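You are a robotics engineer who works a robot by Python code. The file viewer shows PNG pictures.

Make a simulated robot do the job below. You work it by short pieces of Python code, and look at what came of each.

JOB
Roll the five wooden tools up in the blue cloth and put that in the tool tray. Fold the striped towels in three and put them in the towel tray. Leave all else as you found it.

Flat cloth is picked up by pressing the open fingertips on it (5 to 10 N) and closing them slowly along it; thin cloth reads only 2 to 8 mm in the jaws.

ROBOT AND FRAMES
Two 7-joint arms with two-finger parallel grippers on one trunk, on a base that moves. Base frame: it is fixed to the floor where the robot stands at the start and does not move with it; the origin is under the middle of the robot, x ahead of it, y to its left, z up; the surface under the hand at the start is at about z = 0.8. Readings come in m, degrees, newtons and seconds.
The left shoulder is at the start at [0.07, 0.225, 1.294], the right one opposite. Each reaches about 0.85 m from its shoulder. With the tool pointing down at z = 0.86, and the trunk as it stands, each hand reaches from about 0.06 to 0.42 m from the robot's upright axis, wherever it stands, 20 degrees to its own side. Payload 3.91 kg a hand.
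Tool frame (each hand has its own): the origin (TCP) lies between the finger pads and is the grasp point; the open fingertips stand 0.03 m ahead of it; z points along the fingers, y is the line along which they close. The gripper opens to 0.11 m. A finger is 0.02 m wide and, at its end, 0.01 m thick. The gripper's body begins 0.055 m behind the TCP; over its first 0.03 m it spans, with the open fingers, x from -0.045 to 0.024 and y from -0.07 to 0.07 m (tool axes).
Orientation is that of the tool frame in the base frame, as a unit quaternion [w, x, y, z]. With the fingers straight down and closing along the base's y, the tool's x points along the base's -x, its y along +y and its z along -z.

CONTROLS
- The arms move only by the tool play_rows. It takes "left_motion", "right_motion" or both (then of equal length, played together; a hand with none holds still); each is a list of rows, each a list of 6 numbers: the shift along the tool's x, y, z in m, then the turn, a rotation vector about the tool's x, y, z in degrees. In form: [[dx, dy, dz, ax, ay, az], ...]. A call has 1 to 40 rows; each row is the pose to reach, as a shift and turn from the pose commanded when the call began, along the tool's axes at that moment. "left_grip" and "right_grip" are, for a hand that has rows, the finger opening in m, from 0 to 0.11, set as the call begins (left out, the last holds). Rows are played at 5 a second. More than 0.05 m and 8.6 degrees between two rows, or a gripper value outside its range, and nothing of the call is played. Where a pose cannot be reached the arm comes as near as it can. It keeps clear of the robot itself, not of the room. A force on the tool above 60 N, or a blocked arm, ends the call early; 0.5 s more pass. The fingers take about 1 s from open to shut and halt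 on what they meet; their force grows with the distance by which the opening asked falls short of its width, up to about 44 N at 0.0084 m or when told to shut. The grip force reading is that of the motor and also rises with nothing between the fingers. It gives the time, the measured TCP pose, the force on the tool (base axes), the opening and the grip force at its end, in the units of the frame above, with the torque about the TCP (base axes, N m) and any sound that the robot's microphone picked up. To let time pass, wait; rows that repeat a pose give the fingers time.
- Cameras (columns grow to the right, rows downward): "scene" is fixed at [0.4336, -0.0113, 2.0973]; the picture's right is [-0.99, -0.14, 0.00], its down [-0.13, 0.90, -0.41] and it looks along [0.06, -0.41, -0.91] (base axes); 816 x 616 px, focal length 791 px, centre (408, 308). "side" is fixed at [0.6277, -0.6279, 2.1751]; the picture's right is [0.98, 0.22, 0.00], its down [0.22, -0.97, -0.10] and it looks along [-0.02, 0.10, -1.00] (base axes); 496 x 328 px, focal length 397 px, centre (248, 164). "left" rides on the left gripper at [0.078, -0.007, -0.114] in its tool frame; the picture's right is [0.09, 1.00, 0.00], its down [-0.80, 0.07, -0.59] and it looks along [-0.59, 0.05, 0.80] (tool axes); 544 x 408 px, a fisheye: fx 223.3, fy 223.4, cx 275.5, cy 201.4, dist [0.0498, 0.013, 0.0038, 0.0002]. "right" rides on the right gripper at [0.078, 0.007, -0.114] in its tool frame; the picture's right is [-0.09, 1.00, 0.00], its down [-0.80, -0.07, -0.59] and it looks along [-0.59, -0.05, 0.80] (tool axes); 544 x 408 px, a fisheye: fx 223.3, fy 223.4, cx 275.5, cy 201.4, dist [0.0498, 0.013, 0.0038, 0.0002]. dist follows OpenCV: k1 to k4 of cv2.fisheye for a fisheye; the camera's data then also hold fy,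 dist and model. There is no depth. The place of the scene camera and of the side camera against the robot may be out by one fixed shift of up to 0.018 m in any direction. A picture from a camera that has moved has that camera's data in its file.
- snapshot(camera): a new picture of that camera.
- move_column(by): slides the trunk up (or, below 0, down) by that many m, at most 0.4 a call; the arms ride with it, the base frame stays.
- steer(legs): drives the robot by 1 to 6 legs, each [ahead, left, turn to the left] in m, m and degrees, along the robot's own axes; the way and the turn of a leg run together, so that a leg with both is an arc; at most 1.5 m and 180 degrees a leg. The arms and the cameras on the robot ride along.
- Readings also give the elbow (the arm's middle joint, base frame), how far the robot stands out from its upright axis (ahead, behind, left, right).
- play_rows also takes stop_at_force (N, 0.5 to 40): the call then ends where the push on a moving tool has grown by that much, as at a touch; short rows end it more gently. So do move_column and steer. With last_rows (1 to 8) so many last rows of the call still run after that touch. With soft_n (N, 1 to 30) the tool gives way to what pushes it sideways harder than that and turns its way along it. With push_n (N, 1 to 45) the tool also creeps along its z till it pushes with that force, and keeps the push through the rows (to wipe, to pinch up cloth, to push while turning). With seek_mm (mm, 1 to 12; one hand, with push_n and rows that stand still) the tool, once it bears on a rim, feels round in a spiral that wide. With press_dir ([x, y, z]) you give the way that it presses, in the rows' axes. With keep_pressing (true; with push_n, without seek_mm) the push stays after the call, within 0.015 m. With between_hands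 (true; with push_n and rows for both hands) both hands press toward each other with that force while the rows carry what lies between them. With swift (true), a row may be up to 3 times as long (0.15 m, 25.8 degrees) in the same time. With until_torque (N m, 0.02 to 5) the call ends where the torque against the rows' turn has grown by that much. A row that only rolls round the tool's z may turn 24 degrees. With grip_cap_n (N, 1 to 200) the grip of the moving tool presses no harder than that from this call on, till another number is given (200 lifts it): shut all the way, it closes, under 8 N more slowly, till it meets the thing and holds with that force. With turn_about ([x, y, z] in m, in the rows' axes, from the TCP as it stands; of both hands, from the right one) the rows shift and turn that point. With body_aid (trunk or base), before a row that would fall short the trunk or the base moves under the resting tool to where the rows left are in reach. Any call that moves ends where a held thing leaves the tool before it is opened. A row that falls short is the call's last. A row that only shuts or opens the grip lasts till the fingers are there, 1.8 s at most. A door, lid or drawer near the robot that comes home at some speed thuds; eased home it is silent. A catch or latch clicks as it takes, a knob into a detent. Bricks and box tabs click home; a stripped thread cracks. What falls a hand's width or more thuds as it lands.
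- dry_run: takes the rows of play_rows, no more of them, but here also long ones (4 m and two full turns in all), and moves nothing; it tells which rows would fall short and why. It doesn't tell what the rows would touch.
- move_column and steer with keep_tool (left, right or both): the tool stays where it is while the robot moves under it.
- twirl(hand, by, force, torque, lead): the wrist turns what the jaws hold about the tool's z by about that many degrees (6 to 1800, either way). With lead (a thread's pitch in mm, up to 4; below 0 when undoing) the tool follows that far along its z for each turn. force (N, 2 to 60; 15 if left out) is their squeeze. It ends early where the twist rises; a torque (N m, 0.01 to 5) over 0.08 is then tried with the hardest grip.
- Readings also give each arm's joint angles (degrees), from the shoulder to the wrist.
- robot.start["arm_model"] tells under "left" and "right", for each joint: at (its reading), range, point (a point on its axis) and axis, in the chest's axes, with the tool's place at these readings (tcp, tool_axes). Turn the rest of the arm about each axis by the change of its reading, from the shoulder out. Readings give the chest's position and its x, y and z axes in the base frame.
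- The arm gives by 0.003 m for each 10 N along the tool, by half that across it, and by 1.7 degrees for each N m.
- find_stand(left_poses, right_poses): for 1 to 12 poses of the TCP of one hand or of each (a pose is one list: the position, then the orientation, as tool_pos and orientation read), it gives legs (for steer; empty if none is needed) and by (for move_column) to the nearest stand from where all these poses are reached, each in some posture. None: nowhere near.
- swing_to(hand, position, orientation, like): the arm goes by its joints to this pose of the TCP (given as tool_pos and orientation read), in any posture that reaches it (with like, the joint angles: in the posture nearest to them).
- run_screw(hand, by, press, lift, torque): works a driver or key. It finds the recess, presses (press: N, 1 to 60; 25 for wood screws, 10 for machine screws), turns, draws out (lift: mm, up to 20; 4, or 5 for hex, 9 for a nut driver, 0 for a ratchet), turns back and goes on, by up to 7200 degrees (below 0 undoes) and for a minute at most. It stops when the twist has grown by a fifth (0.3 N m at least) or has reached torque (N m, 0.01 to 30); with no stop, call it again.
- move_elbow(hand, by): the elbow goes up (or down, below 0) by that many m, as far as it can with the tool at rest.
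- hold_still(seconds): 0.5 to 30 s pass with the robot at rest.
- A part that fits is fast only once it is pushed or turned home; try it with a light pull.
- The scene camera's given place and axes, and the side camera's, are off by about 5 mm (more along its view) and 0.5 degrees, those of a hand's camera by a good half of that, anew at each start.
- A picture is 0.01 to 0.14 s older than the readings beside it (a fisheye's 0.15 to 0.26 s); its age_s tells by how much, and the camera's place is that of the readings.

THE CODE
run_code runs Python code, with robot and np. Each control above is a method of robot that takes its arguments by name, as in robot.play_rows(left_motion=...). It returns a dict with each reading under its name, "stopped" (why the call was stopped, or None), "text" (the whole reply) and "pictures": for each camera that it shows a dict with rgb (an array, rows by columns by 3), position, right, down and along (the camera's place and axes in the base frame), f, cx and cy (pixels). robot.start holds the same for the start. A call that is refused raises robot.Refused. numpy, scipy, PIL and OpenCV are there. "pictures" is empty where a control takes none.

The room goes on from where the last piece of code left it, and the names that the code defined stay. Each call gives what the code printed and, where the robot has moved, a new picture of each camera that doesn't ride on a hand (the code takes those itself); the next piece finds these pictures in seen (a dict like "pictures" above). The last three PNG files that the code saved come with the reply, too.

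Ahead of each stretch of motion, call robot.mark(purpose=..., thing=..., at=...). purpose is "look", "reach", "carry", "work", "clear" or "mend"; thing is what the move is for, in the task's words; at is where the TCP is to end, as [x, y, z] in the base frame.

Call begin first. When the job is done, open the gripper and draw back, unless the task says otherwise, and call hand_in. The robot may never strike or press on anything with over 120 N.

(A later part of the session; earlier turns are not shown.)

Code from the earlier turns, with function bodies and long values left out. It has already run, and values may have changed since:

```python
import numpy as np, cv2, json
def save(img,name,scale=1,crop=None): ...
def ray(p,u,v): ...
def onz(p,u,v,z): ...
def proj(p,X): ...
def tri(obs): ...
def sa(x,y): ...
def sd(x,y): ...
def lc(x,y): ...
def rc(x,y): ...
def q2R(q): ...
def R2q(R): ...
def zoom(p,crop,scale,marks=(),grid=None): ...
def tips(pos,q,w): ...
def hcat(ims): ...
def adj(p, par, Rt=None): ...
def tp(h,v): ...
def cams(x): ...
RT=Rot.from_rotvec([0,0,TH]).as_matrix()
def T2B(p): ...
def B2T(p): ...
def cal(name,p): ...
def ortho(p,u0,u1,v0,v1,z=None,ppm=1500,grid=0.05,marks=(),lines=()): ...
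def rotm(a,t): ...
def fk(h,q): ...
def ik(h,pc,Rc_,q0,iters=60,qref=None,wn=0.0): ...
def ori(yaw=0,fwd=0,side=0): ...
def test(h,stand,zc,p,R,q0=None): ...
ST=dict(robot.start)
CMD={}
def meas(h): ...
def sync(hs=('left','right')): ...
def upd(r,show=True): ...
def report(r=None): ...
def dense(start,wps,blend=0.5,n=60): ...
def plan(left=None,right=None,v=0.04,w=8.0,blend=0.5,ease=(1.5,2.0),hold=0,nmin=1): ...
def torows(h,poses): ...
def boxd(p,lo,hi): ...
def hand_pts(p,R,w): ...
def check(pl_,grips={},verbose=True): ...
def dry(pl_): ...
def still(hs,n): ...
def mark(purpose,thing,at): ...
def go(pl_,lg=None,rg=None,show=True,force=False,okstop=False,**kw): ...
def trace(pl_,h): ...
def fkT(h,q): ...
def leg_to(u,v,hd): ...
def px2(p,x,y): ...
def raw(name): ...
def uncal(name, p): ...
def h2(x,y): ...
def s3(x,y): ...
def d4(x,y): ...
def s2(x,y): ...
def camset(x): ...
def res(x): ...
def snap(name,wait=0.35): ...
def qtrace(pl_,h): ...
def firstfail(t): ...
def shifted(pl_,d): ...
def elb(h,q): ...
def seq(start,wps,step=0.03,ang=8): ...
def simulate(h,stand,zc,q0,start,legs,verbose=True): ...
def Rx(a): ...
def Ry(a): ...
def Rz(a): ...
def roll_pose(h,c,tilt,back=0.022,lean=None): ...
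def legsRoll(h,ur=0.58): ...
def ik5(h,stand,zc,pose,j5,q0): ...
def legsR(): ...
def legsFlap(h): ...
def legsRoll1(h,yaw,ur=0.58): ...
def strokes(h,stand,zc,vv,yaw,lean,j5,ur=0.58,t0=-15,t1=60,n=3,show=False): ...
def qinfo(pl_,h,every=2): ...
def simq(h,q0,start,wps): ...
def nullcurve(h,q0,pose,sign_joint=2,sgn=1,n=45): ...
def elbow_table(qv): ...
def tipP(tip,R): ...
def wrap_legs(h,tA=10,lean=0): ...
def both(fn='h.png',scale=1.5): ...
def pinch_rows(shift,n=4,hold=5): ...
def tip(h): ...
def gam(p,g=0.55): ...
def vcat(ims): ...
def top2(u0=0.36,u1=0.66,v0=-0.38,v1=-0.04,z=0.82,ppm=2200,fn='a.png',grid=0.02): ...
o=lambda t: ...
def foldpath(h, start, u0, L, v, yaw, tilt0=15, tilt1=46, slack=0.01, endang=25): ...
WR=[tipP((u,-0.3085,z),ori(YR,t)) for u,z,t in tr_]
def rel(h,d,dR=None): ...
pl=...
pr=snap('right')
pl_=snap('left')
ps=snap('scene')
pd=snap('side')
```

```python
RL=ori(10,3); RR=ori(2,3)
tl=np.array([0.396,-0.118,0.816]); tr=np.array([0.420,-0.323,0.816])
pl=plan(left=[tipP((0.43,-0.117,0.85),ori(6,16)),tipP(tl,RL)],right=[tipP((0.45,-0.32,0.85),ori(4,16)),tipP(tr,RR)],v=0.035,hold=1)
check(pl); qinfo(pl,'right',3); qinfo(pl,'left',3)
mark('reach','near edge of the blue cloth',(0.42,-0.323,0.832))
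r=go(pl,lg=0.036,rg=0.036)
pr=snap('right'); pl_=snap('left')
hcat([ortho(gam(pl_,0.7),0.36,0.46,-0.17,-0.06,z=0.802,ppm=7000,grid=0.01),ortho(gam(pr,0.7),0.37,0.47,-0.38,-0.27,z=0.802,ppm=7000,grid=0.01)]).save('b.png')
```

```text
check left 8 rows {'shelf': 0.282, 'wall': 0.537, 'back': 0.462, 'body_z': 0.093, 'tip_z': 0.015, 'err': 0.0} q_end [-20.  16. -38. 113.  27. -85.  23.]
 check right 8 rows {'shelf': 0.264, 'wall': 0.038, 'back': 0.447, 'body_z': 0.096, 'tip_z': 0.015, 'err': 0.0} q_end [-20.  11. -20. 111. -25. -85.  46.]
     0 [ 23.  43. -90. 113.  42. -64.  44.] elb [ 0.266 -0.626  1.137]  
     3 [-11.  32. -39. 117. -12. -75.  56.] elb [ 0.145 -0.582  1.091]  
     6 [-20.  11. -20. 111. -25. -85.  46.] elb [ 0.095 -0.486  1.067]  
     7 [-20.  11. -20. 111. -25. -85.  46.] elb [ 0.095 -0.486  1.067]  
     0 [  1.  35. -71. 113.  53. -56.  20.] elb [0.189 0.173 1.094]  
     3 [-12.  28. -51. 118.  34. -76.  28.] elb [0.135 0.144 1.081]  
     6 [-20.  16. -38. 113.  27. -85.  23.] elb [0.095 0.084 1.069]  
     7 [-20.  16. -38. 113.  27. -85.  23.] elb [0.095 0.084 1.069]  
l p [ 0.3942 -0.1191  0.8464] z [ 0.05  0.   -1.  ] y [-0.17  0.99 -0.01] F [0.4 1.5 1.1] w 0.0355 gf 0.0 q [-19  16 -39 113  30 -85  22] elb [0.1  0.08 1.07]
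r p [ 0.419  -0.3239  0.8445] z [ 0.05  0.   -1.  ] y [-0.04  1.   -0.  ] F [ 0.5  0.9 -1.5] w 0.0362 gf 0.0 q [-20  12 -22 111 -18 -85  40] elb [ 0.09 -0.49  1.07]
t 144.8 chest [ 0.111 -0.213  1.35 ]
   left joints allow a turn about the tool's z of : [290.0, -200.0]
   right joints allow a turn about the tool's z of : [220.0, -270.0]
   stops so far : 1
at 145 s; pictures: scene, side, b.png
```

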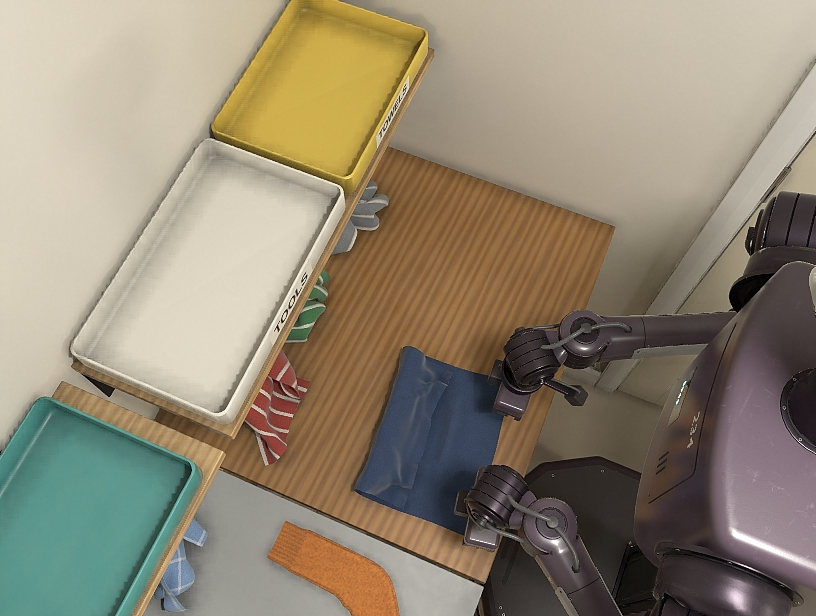

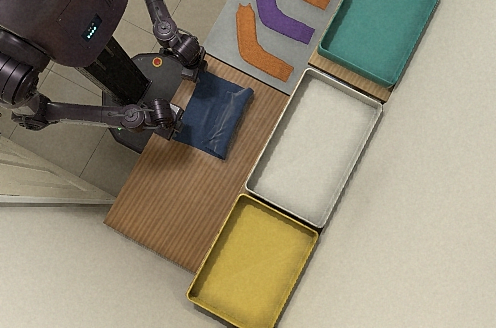

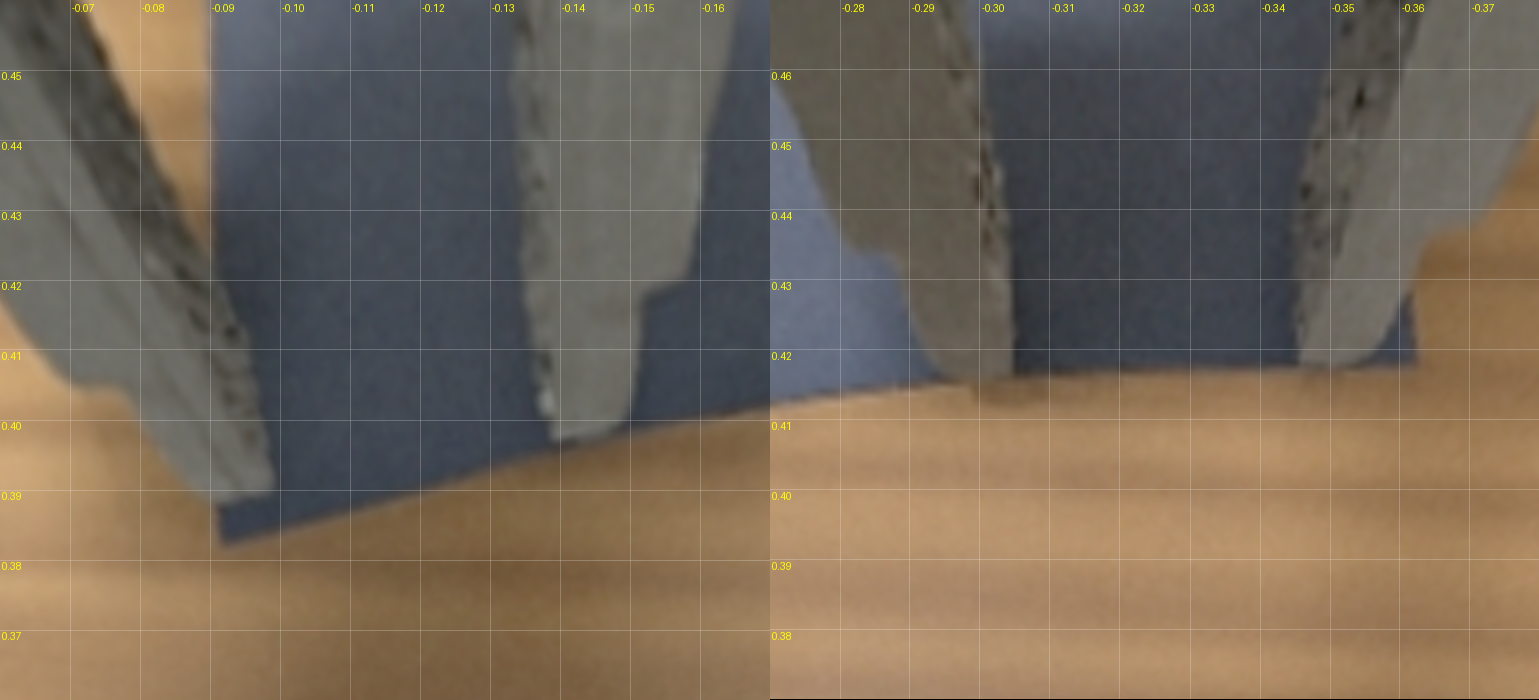

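```python
sl=np.array([0.3945,-0.119,0.8035]); sr=np.array([0.4205,-0.330,0.8045])
pl=plan(left=[tipP(sl,RL)],right=[tipP(sr,RR)],v=0.012,ease=(0.5,1.0))
go(pl,show=False)
r=go(still(['left','right'],4),push_n=7)
r=go(pinch_rows({'left':(0.003,-0.015,0),'right':(0,0.015,0)},n=3,hold=4),lg=0,rg=0,push_n=7,grip_cap_n=18)
pr=snap('right'); pl_=snap('left')
hcat([zoom(gam(pl_,0.7),(190,80,370,260),5),zoom(gam(pr,0.7),(190,80,370,260),5)]).save('a.png')
```

```text
l p [ 0.3932 -0.1204  0.8312] z [ 0.05  0.01 -1.  ] y [-0.17  0.98 -0.  ] F [-0.9  0.6  7.3] w 0.0355 gf 0.0 q [-20  14 -38 110  29 -82  21] elb [0.09 0.07 1.07]
r p [ 0.42   -0.3313  0.8316] z [ 0.05  0.   -1.  ] y [-0.04  1.   -0.  ] F [-0.8 -0.6  8. ] w 0.0362 gf 0.0 q [-20  12 -21 109 -18 -83  40] elb [ 0.09 -0.49  1.07]
t 146.6 chest [ 0.109 -0.213  1.35 ]
   left_mean force : [0.67, 0.48, 4.31]
   right_mean force : [-0.16, -0.63, 5.39]
   left joints allow a turn about the tool's z of : [360.0, -120.0]
   right joints allow a turn about the tool's z of : [200.0, -340.0]
   stops so far : 1
l p [ 0.3972 -0.1354  0.8311] z [ 0.05  0.01 -1.  ] y [-0.18  0.98 -0.  ] F [-3.1  3.2  6.2] w 0.0066 gf 21.9 q [-17  14 -41 108  30 -83  23] elb [0.11 0.07 1.06]
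r p [ 0.4203 -0.316   0.8317] z [ 0.06  0.   -1.  ] y [-0.04  1.    0.  ] F [ 1.1 -0.2  5.3] w 0.0065 gf 20.7 q [-18  13 -25 108 -17 -83  42] elb [ 0.1  -0.5   1.07]
t 148.6 chest [ 0.109 -0.213  1.35 ]
   left_mean force : [-0.52, 4.97, 6.48]
   right_mean force : [1.14, -0.57, 6.34]
   left joints allow a turn about the tool's z of : [360.0, -120.0]
   right joints allow a turn about the tool's z of : [200.0, -350.0]
   stops so far : 1
at 149 s; pictures: scene, side, a.png
```

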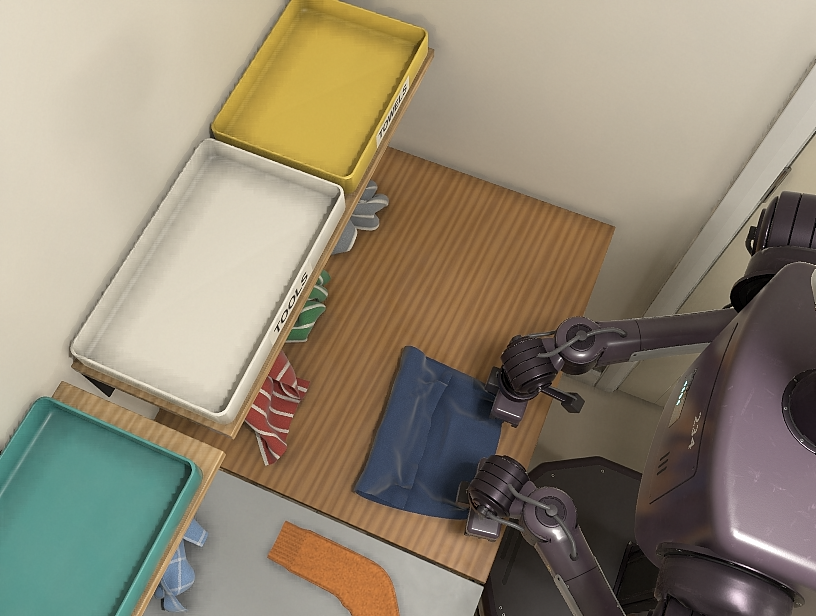

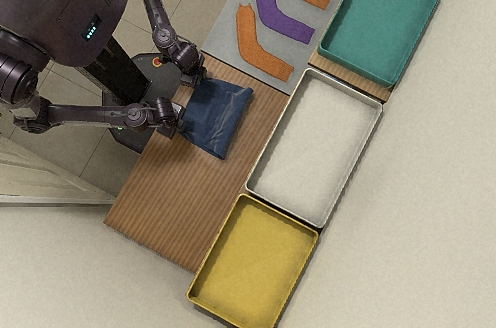

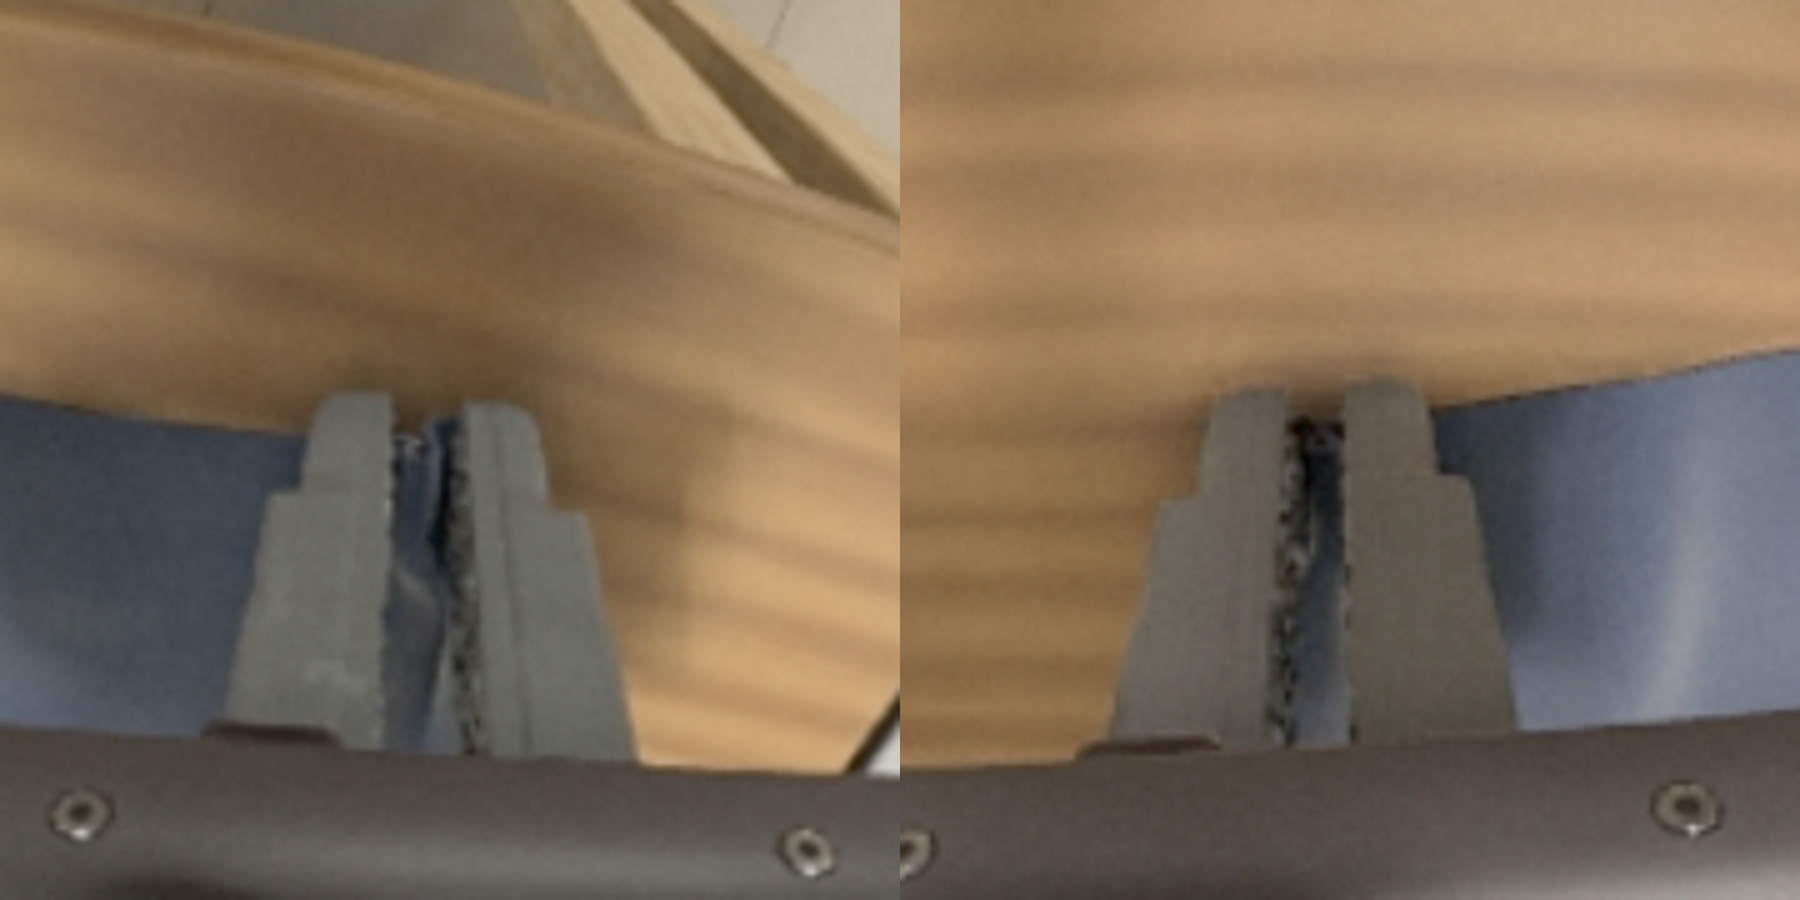

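```python
tl_=[(0.404,0.838,4),(0.430,0.882,7),(0.472,0.915,9),(0.522,0.928,8),(0.562,0.922,4),(0.596,0.895,-1),(0.610,0.862,-5),(0.608,0.836,-7)]
tr_=[(0.426,0.834,4),(0.448,0.873,7),(0.485,0.902,9),(0.530,0.913,8),(0.572,0.906,4),(0.604,0.885,-1),(0.617,0.863,-5),(0.618,0.849,-7)]
vl=[-0.135,-0.133,-0.131,-0.130,-0.129,-0.128,-0.128,-0.128]; vr=[-0.316,-0.315,-0.314,-0.313,-0.312,-0.311,-0.311,-0.311]
WL=[tipP((u,v,z),ori(y,t)) for (u,z,t),v,y in zip(tl_,vl,[10,11,12,12,11,9,8,8])]; WR=[tipP((u,v,z),ori(3,t)) for (u,z,t),v in zip(tr_,vr)]
pl=plan(left=WL,right=WR,v=0.024,w=5,hold=1)
check(pl); qinfo(pl,'right',2); qinfo(pl,'left',2); print(dry(pl))
```

```text
check left 17 rows {'shelf': 0.045, 'wall': 0.519, 'back': 0.28, 'body_z': 0.096, 'tip_z': 0.012, 'err': 0.0} q_end [ 19.  -7. -19.  69.  22. -97.   7.]
 check right 17 rows {'shelf': 0.032, 'wall': 0.181, 'back': 0.276, 'body_z': 0.095, 'tip_z': 0.011, 'err': 0.0} q_end [ 20.  -7.  -8.  70. -17. -98.  24.]
     0 [-19.  12. -23. 110. -18. -84.  41.] elb [ 0.098 -0.489  1.066]  
     2 [-19.  10. -22. 115. -18. -89.  39.] elb [ 0.099 -0.481  1.064]  
     4 [-16.   8. -21. 118. -19. -93.  38.] elb [ 0.113 -0.47   1.059]  
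     6 [-10.   4. -18. 115. -19. -97.  35.] elb [ 0.14  -0.45   1.053]  
     8 [ -3.  -1. -15. 108. -19. -99.  31.] elb [ 0.181 -0.426  1.051]  
     10 [   7.   -5.  -12.   95.  -19. -101.   28.] elb [ 0.231 -0.407  1.057]  
     12 [  15.   -7.   -9.   81.  -18. -100.   25.] elb [ 0.272 -0.398  1.069]  
     14 [ 20.  -7.  -8.  71. -17. -99.  24.] elb [ 0.295 -0.396  1.078]  J2
     16 [ 20.  -7.  -8.  70. -17. -98.  24.] elb [ 0.297 -0.395  1.079]  J2
     0 [-16.  15. -42. 110.  31. -85.  24.] elb [0.11  0.079 1.064]  
     2 [-12.  19. -45. 116.  32. -91.  26.] elb [0.132 0.098 1.064]  
     4 [ -7.  20. -45. 119.  32. -96.  28.] elb [0.158 0.102 1.063]  
     6 [  -1.   16.  -42.  117.   31. -100.   26.] elb [0.184 0.086 1.058]  
     8 [   4.   10.  -36.  109.   29. -103.   20.] elb [0.215 0.055 1.054]  
     10 [  10.    3.  -30.   97.   26. -104.   14.] elb [0.247 0.02  1.058]  
     12 [  16.   -3.  -24.   82.   24. -102.    9.] elb [ 0.277 -0.01   1.068] CAM 
     14 [ 19.  -7. -20.  70.  22. -97.   7.] elb [ 0.292 -0.027  1.076] CAM 
     16 [ 19.  -7. -19.  69.  22. -97.   7.] elb [ 0.293 -0.029  1.077] CAM J2
every row is in reach
at 149 s; pictures: scene, side
```

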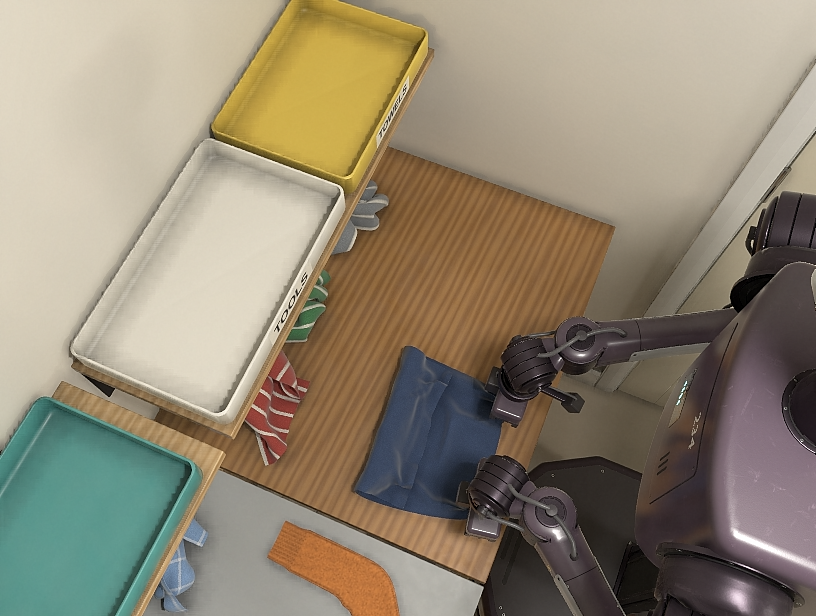

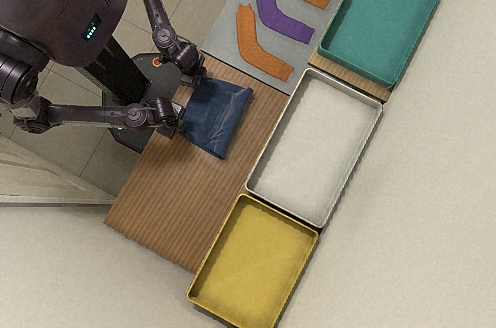

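```python
def mkwrap(lean,yl,yr,tend):
    fl=[0.05,0.2,0.4,0.6,0.8,0.95,1,1]
    tt=[4,7,9,8,5,2+tend*0.4,tend*0.8,tend]
    WL=[tipP((u,v,z),ori(10+(yl-10)*f,t,-lean*f)) for (u,z,_),v,f,t in zip(tl_,vl,fl,tt)]
    WR=[tipP((u,v,z),ori(2+(yr-2)*f,t,lean*f)) for (u,z,_),v,f,t in zip(tr_,vr,fl,tt)]
    return WL,WR
for lean,yl,yr,tend in((12,10,2,-6),(20,10,2,-6),(20,18,-2,-6),(20,18,-6,-10),(28,15,-5,-10),(-8,22,0,-4)):
    WL,WR=mkwrap(lean,yl,yr,tend); pl=plan(left=WL,right=WR,v=0.024,w=5,hold=1)
    print(lean,yl,yr,tend); check(pl)
    for h in pl:
        Q=qtrace(pl,h); print('   ',h,'minJ2',Q[:,1].min().round(),'minJ6',Q[:,5].min().round(),'J7',Q[:,6].min().round(),Q[:,6].max().round(),'CAM',(((Q[:,6]>-32)&(Q[:,6]<12))&(Q[:,5]<-90)).any())
```

```text
12 10 2 -6
 check left 17 rows {'shelf': 0.049, 'wall': 0.52, 'back': 0.28, 'body_z': 0.095, 'tip_z': 0.012, 'err': 0.0} q_end [ 16. -13.  -5.  72.  22. -94.  -4.]
 check right 17 rows {'shelf': 0.037, 'wall': 0.182, 'back': 0.28, 'body_z': 0.095, 'tip_z': 0.011, 'err': 0.0} q_end [ 18. -13.   6.  73. -18. -97.  14.]
    left minJ2 -13.0 minJ6 -101.0 J7 -4.0 24.0 CAM True
    right minJ2 -14.0 minJ6 -99.0 J7 14.0 41.0 CAM False
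20 10 2 -6
 check left 17 rows {'shelf': 0.051, 'wall': 0.52, 'back': 0.28, 'body_z': 0.085, 'tip_z': 0.012, 'err': 0.0} q_end [ 16. -17.   6.  72.  20. -95. -11.]
 check right 17 rows {'shelf': 0.04, 'wall': 0.183, 'back': 0.28, 'body_z': 0.095, 'tip_z': 0.011, 'err': 0.0} q_end [ 19. -17.  17.  72. -19. -97.   7.]
    left minJ2 -17.0 minJ6 -100.0 J7 -11.0 23.0 CAM True
    right minJ2 -20.0 minJ6 -99.0 J7 7.0 41.0 CAM True
20 18 -2 -6
 check left 17 rows {'shelf': 0.051, 'wall': 0.52, 'back': 0.272, 'body_z': 0.085, 'tip_z': 0.012, 'err': 0.0} q_end [ 17. -17.   5.  72.  23. -94.  -6.]
 check right 17 rows {'shelf': 0.04, 'wall': 0.183, 'back': 0.28, 'body_z': 0.095, 'tip_z': 0.011, 'err': 0.0} q_end [ 19. -17.  16.  73. -18. -97.   9.]
    left minJ2 -17.0 minJ6 -100.0 J7 -6.0 24.0 CAM True
    right minJ2 -20.0 minJ6 -99.0 J7 9.0 41.0 CAM True
20 18 -6 -10
 check left 17 rows {'shelf': 0.039, 'wall': 0.52, 'back': 0.263, 'body_z': 0.083, 'tip_z': 0.012, 'err': 0.0} q_end [ 20. -16.   5.  68.  23. -97.  -5.]
 check right 17 rows {'shelf': 0.027, 'wall': 0.183, 'back': 0.265, 'body_z': 0.095, 'tip_z': 0.011, 'err': 0.0} q_end [ 22. -16.  16.  68. -16. -99.  12.]
    left minJ2 -16.0 minJ6 -101.0 J7 -5.0 24.0 CAM True
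    right minJ2 -20.0 minJ6 -100.0 J7 12.0 41.0 CAM False
28 15 -5 -10
 check left 17 rows {'shelf': 0.043, 'wall': 0.52, 'back': 0.266, 'body_z': 0.068, 'tip_z': 0.012, 'err': 0.0} q_end [ 22. -19.  16.  66.  21. -98. -14.]
 check right 17 rows {'shelf': 0.033, 'wall': 0.183, 'back': 0.266, 'body_z': 0.081, 'tip_z': 0.011, 'err': 0.0} q_end [  23.  -19.   21.   67.    3. -100.  -11.]
    left minJ2 -20.0 minJ6 -102.0 J7 -14.0 23.0 CAM True
    right minJ2 -23.0 minJ6 -101.0 J7 -11.0 40.0 CAM True
-8 22 0 -4
 check left 17 rows {'shelf': 0.055, 'wall': 0.507, 'back': 0.273, 'body_z': 0.096, 'tip_z': 0.012, 'err': 0.0} q_end [ 21.  -3. -31.  68.  27. -97.  25.]
 check right 17 rows {'shelf': 0.043, 'wall': 0.18, 'back': 0.287, 'body_z': 0.095, 'tip_z': 0.011, 'err': 0.0} q_end [ 21.  -3. -19.  70. -16. -98.  34.]
    left minJ2 -3.0 minJ6 -106.0 J7 24.0 33.0 CAM False
    right minJ2 -3.0 minJ6 -102.0 J7 34.0 41.0 CAM False
at 149 s; pictures: none, as the robot has not moved
```

```python
for lean,yl,yr,tend in((0,22,0,0),(-3,22,0,-2),(-3,22,0,-4)):
    WL,WR=mkwrap(lean,yl,yr,tend); pl=plan(left=WL,right=WR,v=0.024,w=5,hold=1)
    print(lean,yl,yr,tend); check(pl)
    for h in pl:
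        Q=qtrace(pl,h); print('   ',h,'minJ2',Q[:,1].min().round(),'minJ6',Q[:,5].min().round(),'J7',Q[:,6].min().round(),Q[:,6].max().round(),'CAM',(((Q[:,6]>-32)&(Q[:,6]<12))&(Q[:,5]<-90)).any())
    g=min(hand_pts(*a,0.006)[1][:,1].min()-hand_pts(*b,0.006)[1][:,1].max() for a,b in zip(pl['left'],pl['right'])); print('gap',round(g,3))
```

```text
0 22 0 0
 check left 17 rows {'shelf': 0.067, 'wall': 0.519, 'back': 0.283, 'body_z': 0.096, 'tip_z': 0.012, 'err': 0.0} q_end [ 15.  -5. -23.  75.  28. -92.  18.]
 check right 17 rows {'shelf': 0.057, 'wall': 0.181, 'back': 0.297, 'body_z': 0.095, 'tip_z': 0.011, 'err': 0.0} q_end [ 15.  -4. -12.  77. -17. -93.  29.]
    left minJ2 -5.0 minJ6 -104.0 J7 18.0 29.0 CAM False
    right minJ2 -5.0 minJ6 -100.0 J7 29.0 41.0 CAM False
gap 0.032
-3 22 0 -2
 check left 17 rows {'shelf': 0.061, 'wall': 0.519, 'back': 0.278, 'body_z': 0.096, 'tip_z': 0.012, 'err': 0.0} q_end [ 18.  -4. -26.  72.  27. -94.  21.]
 check right 17 rows {'shelf': 0.05, 'wall': 0.181, 'back': 0.292, 'body_z': 0.095, 'tip_z': 0.011, 'err': 0.0} q_end [ 18.  -4. -14.  74. -16. -96.  31.]
    left minJ2 -4.0 minJ6 -105.0 J7 21.0 31.0 CAM False
    right minJ2 -4.0 minJ6 -101.0 J7 31.0 41.0 CAM False
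gap 0.02
-3 22 0 -4
 check left 17 rows {'shelf': 0.054, 'wall': 0.519, 'back': 0.273, 'body_z': 0.096, 'tip_z': 0.012, 'err': 0.0} q_end [ 19.  -5. -25.  70.  27. -95.  20.]
 check right 17 rows {'shelf': 0.043, 'wall': 0.181, 'back': 0.287, 'body_z': 0.095, 'tip_z': 0.011, 'err': 0.0} q_end [ 19.  -5. -13.  72. -16. -97.  30.]
    left minJ2 -5.0 minJ6 -105.0 J7 20.0 31.0 CAM False
    right minJ2 -5.0 minJ6 -101.0 J7 30.0 41.0 CAM False
gap 0.02
at 149 s; pictures: none, as the robot has not moved
```

```python
tl_[-1]=(0.611,0.837,0); tl_[-2]=(0.612,0.863,0)
WL,WR=mkwrap(0,22,1,-2); pl=plan(left=WL,right=WR,v=0.024,w=5,hold=1)
mark('work','blue cloth: wind it round the tools',WR[-1][0])
r=go(pl); sync()
pr=snap('right'); pl_=snap('left')
hcat([zoom(gam(pl_,0.7),(130,20,430,280),3),zoom(gam(pr,0.7),(130,20,430,280),3)]).save('c.png')
top2(u0=0.46,u1=0.70,z=0.83,fn='b.png');
```

```text
l p [ 0.6116 -0.1288  0.8639] z [-0.04  0.   -1.  ] y [-0.37  0.93  0.02] F [-0.   2.1  0.8] w 0.0066 gf 22.0 q [ 16  -6 -22  75  26 -93  18] elb [ 0.28 -0.02  1.07]
r p [ 0.6192 -0.3113  0.8755] z [-0.03 -0.01 -1.  ] y [-0.02  1.   -0.01] F [ 1.2 -0.9  2.6] w 0.0065 gf 21.0 q [ 16  -5 -12  77 -15 -95  27] elb [ 0.28 -0.41  1.07]
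t 152.6 chest [ 0.113 -0.213  1.35 ]
   left joints allow a turn about the tool's z of : [290.0, -50.0]
   right joints allow a turn about the tool's z of : [180.0, -20.0]
   stops so far : 1
at 153 s; pictures: scene, side, c.png, b.png
```

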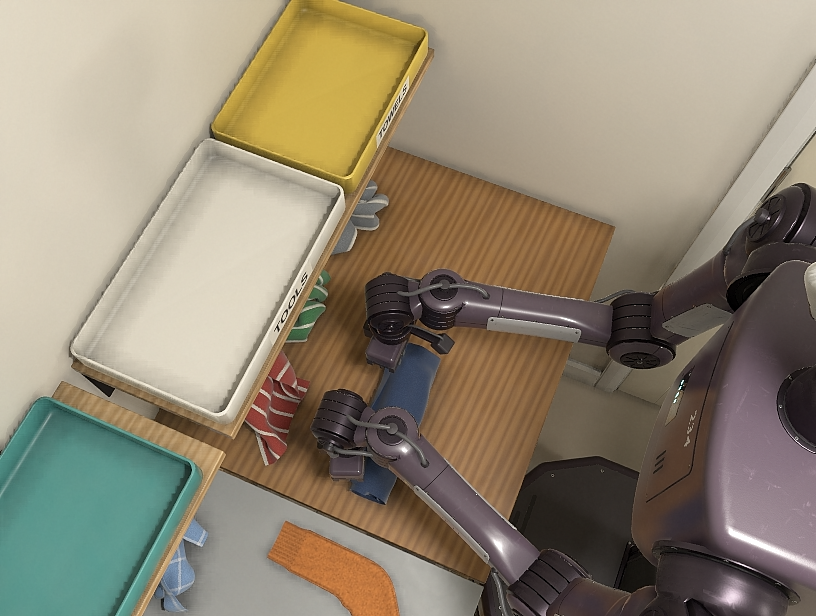

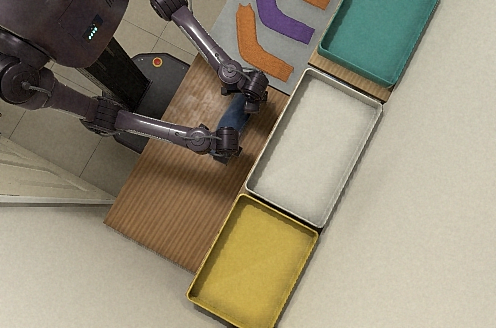

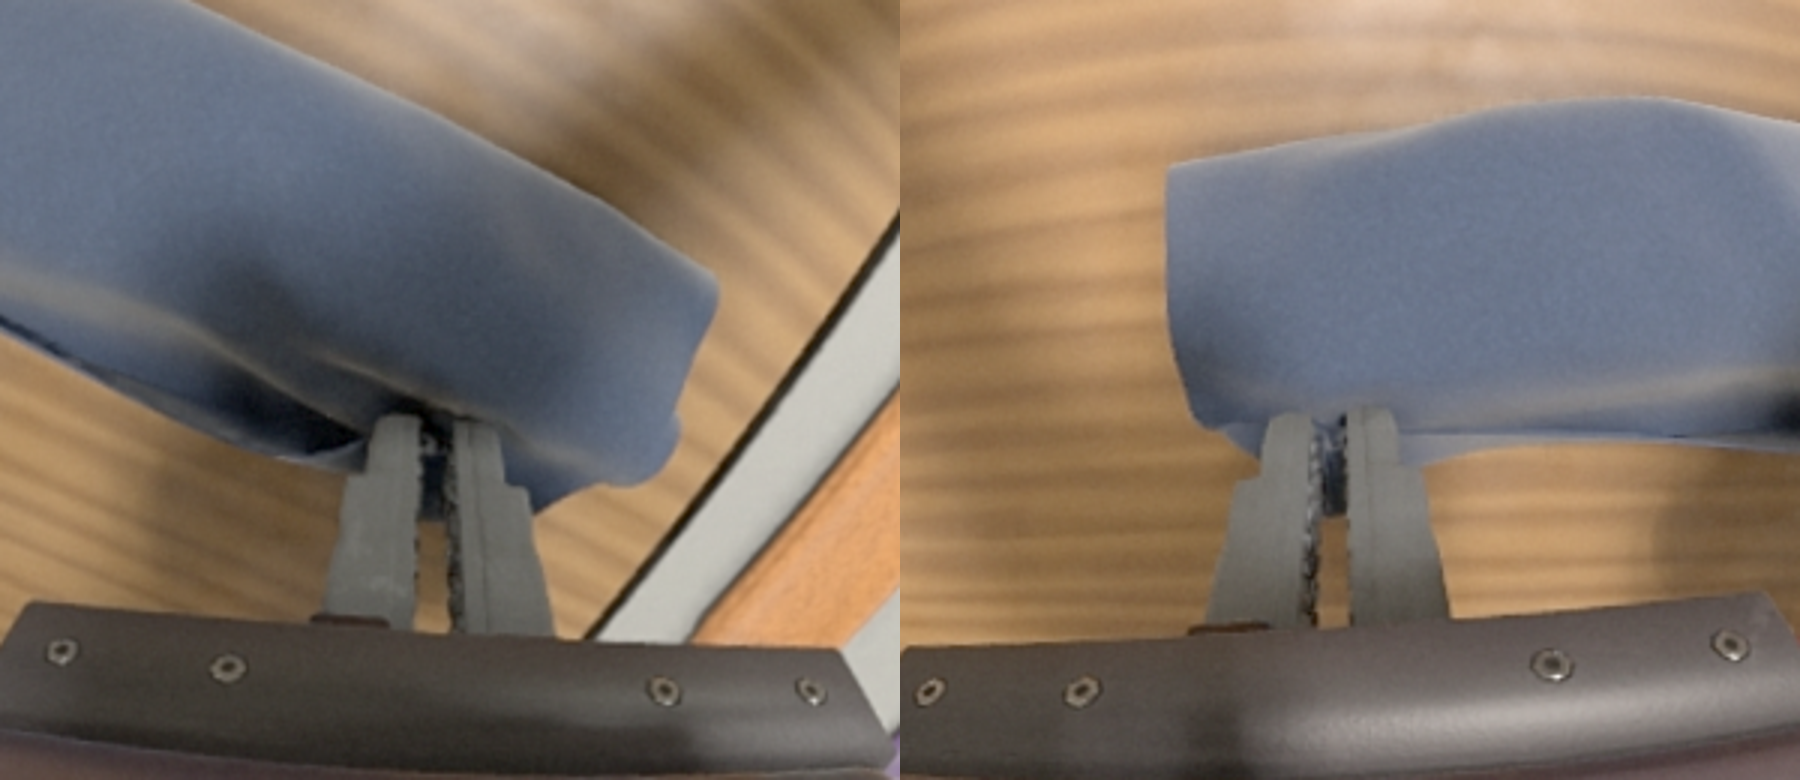

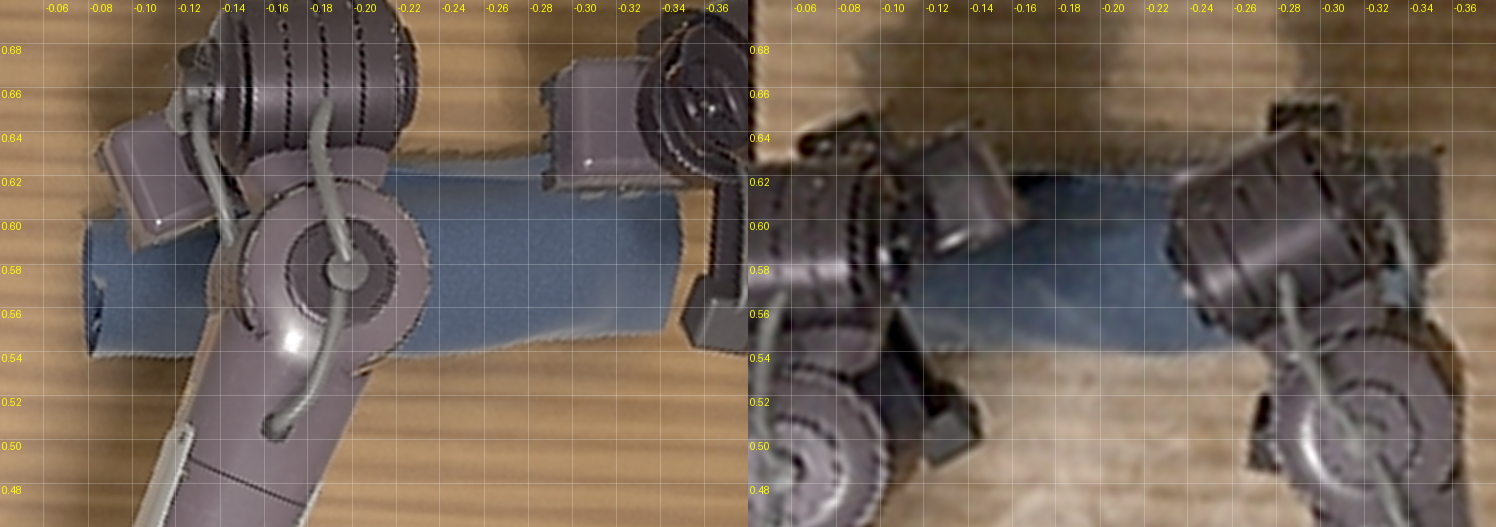

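```python
pl=plan(left=[rel('left',(0.014,0.002,0.0),Ry(-2)),rel('left',(0.016,0.022,0.035),Ry(-8))],right=[rel('right',(0.014,-0.002,0.0),Ry(-2)),rel('right',(0.014,-0.004,0.03),Ry(-8))],v=0.02)
for h in pl: pl[h]=[CMD[h]]*2+pl[h]
check(pl); qinfo(pl,'left',3); qinfo(pl,'right',3)
mark('clear','blue cloth roll',pl['right'][-1][0])
r=go(pl,lg=0.03,rg=0.03)
pr=snap('right'); pl_=snap('left')
hcat([zoom(gam(pl_,0.7),(130,20,430,280),3),zoom(gam(pr,0.7),(130,20,430,280),3)]).save('c.png')
top2(u0=0.46,u1=0.70,z=0.83,fn='b.png');
```

```text
check left 6 rows {'shelf': 0.056, 'wall': 0.525, 'back': 0.268, 'body_z': 0.116, 'tip_z': 0.033, 'err': 0.0} q_end [ 14.  -2. -22.  83.  26. -92.  18.]
 check right 6 rows {'shelf': 0.046, 'wall': 0.251, 'back': 0.284, 'body_z': 0.129, 'tip_z': 0.045, 'err': 0.0} q_end [ 14.  -2. -14.  84. -15. -92.  28.]
     0 [ 16.  -6. -22.  73.  26. -93.  19.] elb [ 0.281 -0.024  1.069]  
     3 [ 16.  -4. -22.  77.  26. -91.  18.] elb [ 0.278 -0.016  1.067]  
     5 [ 14.  -2. -22.  83.  26. -92.  18.] elb [ 0.27  -0.005  1.064]  
     0 [ 16.  -5. -12.  76. -15. -95.  27.] elb [ 0.28  -0.406  1.069]  
     3 [ 16.  -3. -13.  79. -15. -92.  27.] elb [ 0.28  -0.413  1.068]  
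     5 [ 14.  -2. -14.  84. -15. -92.  28.] elb [ 0.271 -0.419  1.065]  
l p [ 0.6277 -0.1064  0.8989] z [ 0.1   0.   -0.99] y [-0.37  0.93 -0.04] F [0.2 2.7 1. ] w 0.0295 gf 0.1 q [ 13  -2 -22  84  26 -92  17] elb [ 0.27 -0.01  1.06]
r p [ 0.6324 -0.3162  0.9049] z [ 0.1 -0.  -1. ] y [-0.01  1.   -0.01] F [ 0.7  0.5 -0.2] w 0.0304 gf 0.0 q [ 14  -2 -14  84 -15 -93  28] elb [ 0.27 -0.42  1.06]
t 155.5 chest [ 0.114 -0.213  1.35 ]
   left joints allow a turn about the tool's z of : [280.0, -100.0]
   right joints allow a turn about the tool's z of : [200.0, -260.0]
   stops so far : 1
at 156 s; pictures: scene, side, c.png, b.png
```

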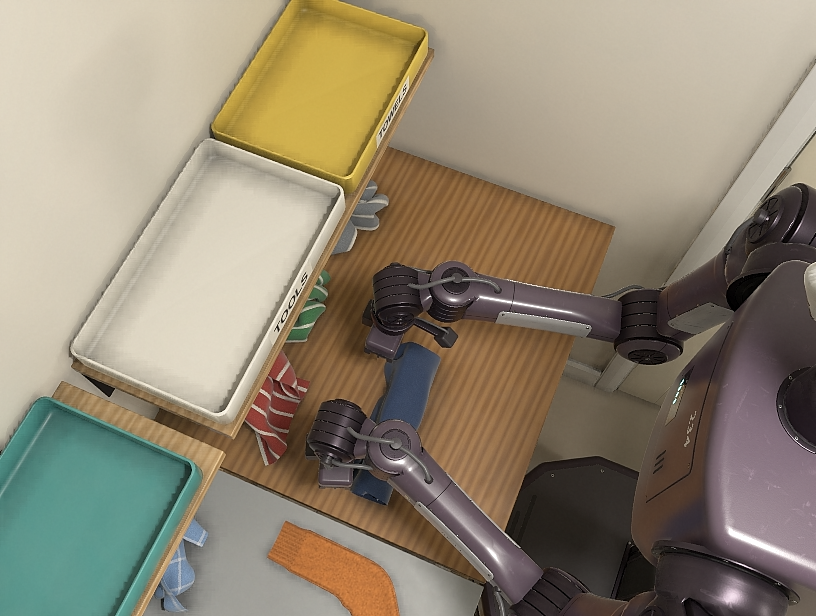

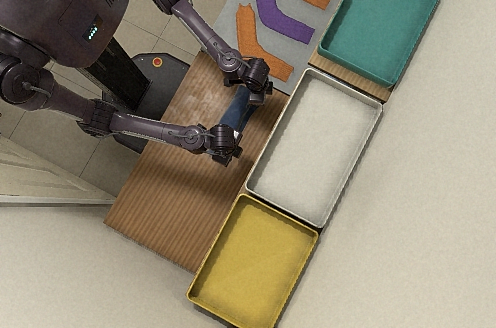

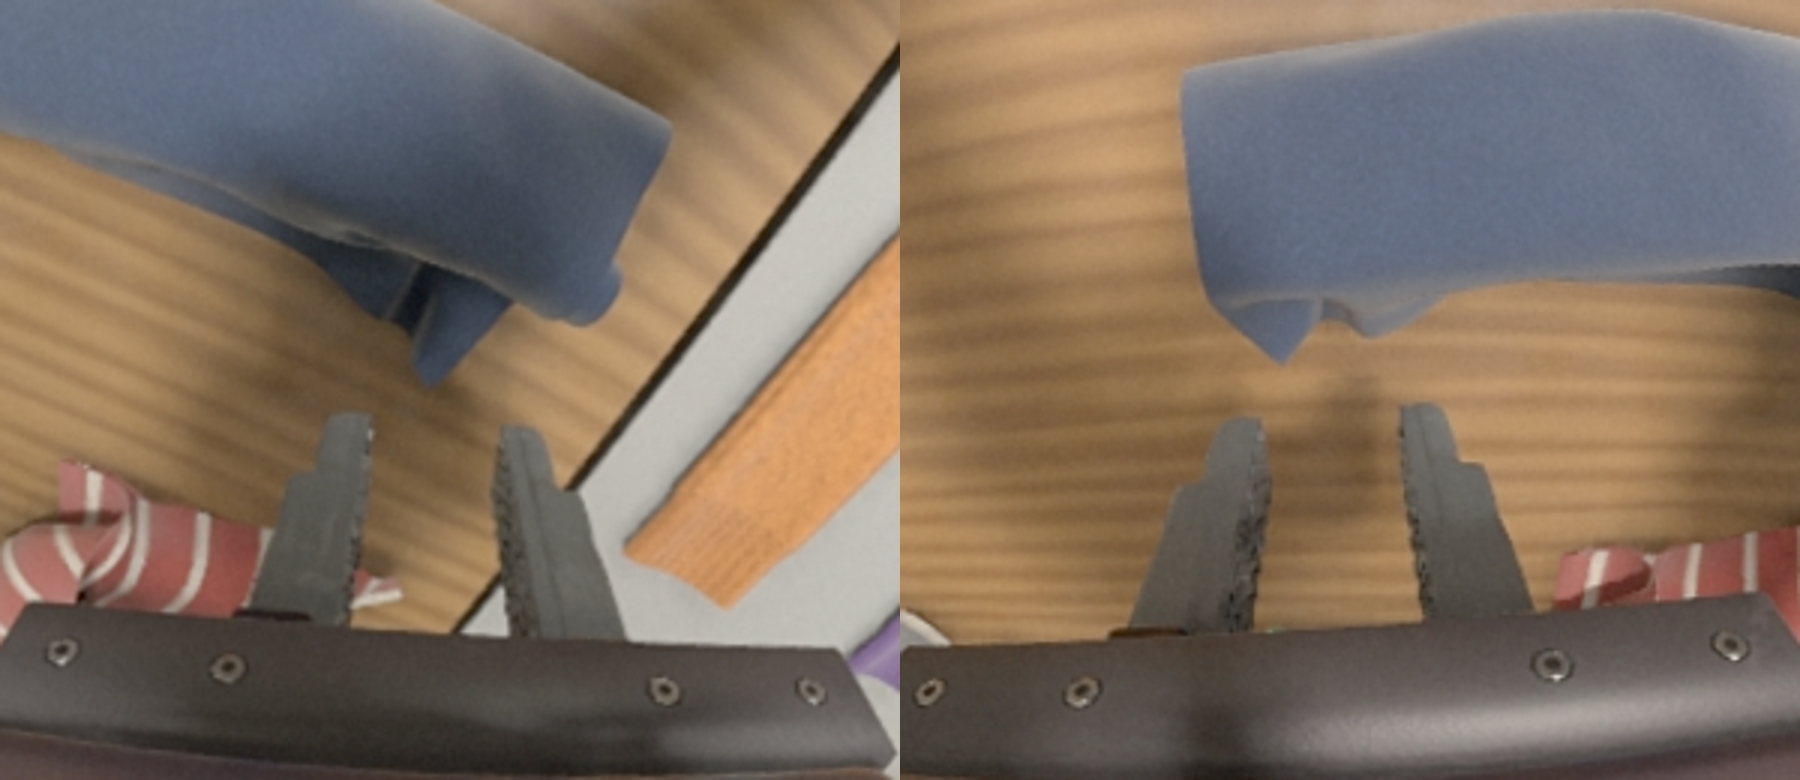

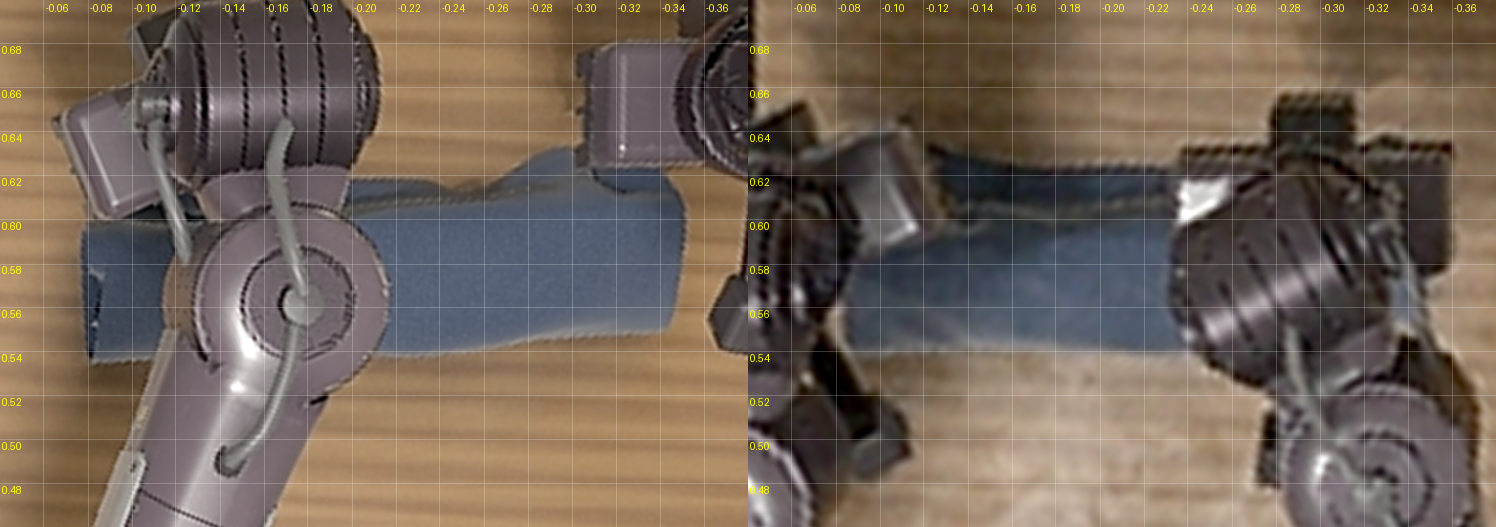

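```python
def simz(h,q0,start,wps,zc=None,stand=None):
    c=B2T(ST['chest position']).copy(); Ax=RT.T@np.array(ST['chest axes']).T
    if zc is not None: c[2]=zc
    if stand is not None: c[:2]=stand
    q=np.radians(q0); Q=[];E=0;PP=[]
    for p_,R_ in seq(start,wps,0.035,8):
        q,e,a=ik(h,Ax.T@(p_-c),Ax.T@R_,q,iters=25); Q.append(np.degrees(q)); E=max(E,e,a*0.003); PP.append(fk(h,q)[2]@Ax.T+c)
    return np.array(Q),np.array(PP),E
def flags(Q,PP,E):
    cam=((Q[:,6]>-32)&(Q[:,6]<12)&(Q[:,5]<-90)).any()
    lo,hi=[0.722,-0.75,1.088],[0.97,0.8,1.158]
    sh=min(min(boxd(x,lo,hi)-r for x,r in [(P[3],0.06),(P[4],0.048),(P[5],0.048),(P[6],0.045),((P[3]+P[4])/2,0.05),((P[5]+P[4])/2,0.045)]) for P in PP)
    return f"end {Q[-1].round(0)} minJ2 {Q[:,1].min():.0f} minJ6 {Q[:,5].min():.0f} |J5| {np.abs(Q[:,4]).max():.0f} |J3| {np.abs(Q[:,2]).max():.0f} J4 {Q[:,3].min():.0f}-{Q[:,3].max():.0f} E {E:.3f} elbv {PP[:,3,1].min():.2f} shelf {sh:.3f} {'CAM' if cam else ''}"
G=tipP((0.575,-0.222,0.8035),ori(93.5,1))
Q,PP,E=simz('right',ST['right_joint angles'],CMD['right'],[((0.59,-0.25,0.90),ori(70,4)),((0.575,-0.222,0.885),ori(93.5,1)),G]); print(flags(Q,PP,E)); qg=Q[-1]
for zc in (1.351,1.44):
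  for tl in (20,28,35):
    for ut in (0.80,0.83):
        st=(G[0]+[0,0,zc-1.351],G[1])
        W=[((0.575,-0.222,1.0),ori(93,8)),((0.60,-0.225,1.22),ori(91,tl+4)),tipP((ut,-0.23,1.20),ori(90,tl)),tipP((ut,-0.23,1.14),ori(90,tl))]
        print(zc,tl,ut,flags(*simz('right',qg,st,W,zc=zc)))
print(r['text'][-900:])
```

```text
end [ 19.  -3. -26.  67. -49. -82. -19.] minJ2 -8 minJ6 -94 |J5| 52 |J3| 26 J4 67-84 E 0.000 elbv -0.42 shelf 0.066 CAM
1.351 20 0.8 end [  54.  -13.  -20.   64.    7. -100.  -74.] minJ2 -23 minJ6 -115 |J5| 58 |J3| 28 J4 63-114 E 0.031 elbv -0.40 shelf 0.092 CAM
1.351 20 0.83 end [ 60. -14. -17.  52.   6. -94. -74.] minJ2 -23 minJ6 -115 |J5| 58 |J3| 28 J4 51-114 E 0.030 elbv -0.40 shelf 0.092 CAM
1.351 28 0.8 end [ 49.  -9. -23.  73.  -0. -95. -65.] minJ2 -21 minJ6 -115 |J5| 58 |J3| 36 J4 72-116 E 0.006 elbv -0.42 shelf 0.083 CAM
1.351 28 0.83 end [ 54. -11. -21.  63.  -1. -91. -66.] minJ2 -21 minJ6 -115 |J5| 58 |J3| 36 J4 63-116 E 0.006 elbv -0.42 shelf 0.083 CAM
1.351 35 0.8 end [ 48.  -5. -22.  76. -35. -90. -33.] minJ2 -21 minJ6 -115 |J5| 59 |J3| 25 J4 74-117 E 0.000 elbv -0.40 shelf 0.073 CAM
1.351 35 0.83 end [ 53.  -5. -23.  67. -33. -85. -34.] minJ2 -21 minJ6 -115 |J5| 59 |J3| 25 J4 67-117 E 0.000 elbv -0.40 shelf 0.072 CAM
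1.44 20 0.8 end [ 52.  -9. -17.  56. -39. -88. -33.] minJ2 -19 minJ6 -115 |J5| 57 |J3| 24 J4 56-109 E 0.000 elbv -0.41 shelf 0.092 CAM
1.44 20 0.83 end [ 59.  -9. -19.  43. -35. -81. -36.] minJ2 -19 minJ6 -115 |J5| 57 |J3| 24 J4 43-109 E 0.000 elbv -0.41 shelf 0.092 CAM
1.44 28 0.8 end [ 49.  -3. -25.  63. -46. -81. -20.] minJ2 -14 minJ6 -110 |J5| 57 |J3| 25 J4 63-111 E 0.000 elbv -0.41 shelf 0.083 CAM
1.44 28 0.83 end [ 55.  -3. -28.  53. -41. -75. -23.] minJ2 -14 minJ6 -110 |J5| 57 |J3| 28 J4 53-111 E 0.000 elbv -0.41 shelf 0.083 CAM
1.44 35 0.8 end [ 48.   4. -35.  70. -44. -75. -13.] minJ2 -5 minJ6 -104 |J5| 57 |J3| 35 J4 70-114 E 0.000 elbv -0.44 shelf 0.073 CAM
1.44 35 0.83 end [ 53.   2. -37.  61. -40. -70. -16.] minJ2 -5 minJ6 -104 |J5| 57 |J3| 37 J4 61-114 E 0.000 elbv -0.44 shelf 0.072 CAM
]
left_moment: [-0.48, 0.2, -0.24]
left_gripper_width: 0.0295
left_finger_force: 0.1
left_joint angles: [13.3, -1.9, -21.9, 84.2, 26.4, -92.0, 17.4]
left_elbow: [0.256, -0.074, 1.063]
right_tool_pos: [0.529, -0.4691, 0.9049]
right_orientation: [0.048, 0.123, 0.991, -0.009]
right_ft_force: [0.8, 0.3, -0.2]
right_moment: [-0.01, 0.11, -0.11]
right_gripper_width: 0.0304
right_finger_force: 0.0
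right_joint angles: [13.7, -2.5, -13.8, 84.4, -14.8, -92.9, 27.8]
right_elbow: [0.15, -0.475, 1.064]
left joints allow a turn about the tool's z of: [280.0, -100.0]
right joints allow a turn about the tool's z of: [200.0, -260.0]
trunk travel left (down, up): [-0.846, 0.094]
robot x, y, heading: [0.0474, -0.2337, -15.0]
stands out: [0.56, 0.26, 0.28, 0.28]
chest position: [0.0547, -0.2348, 1.3502]
chest axes: [[0.9655, -0.2603, -0.0037], [0.2604, 0.9655, 0.0001], [0.0036, -0.001, 1.0]]
stops so far: 1
at 156 s; pictures: none, as the robot has not moved
```

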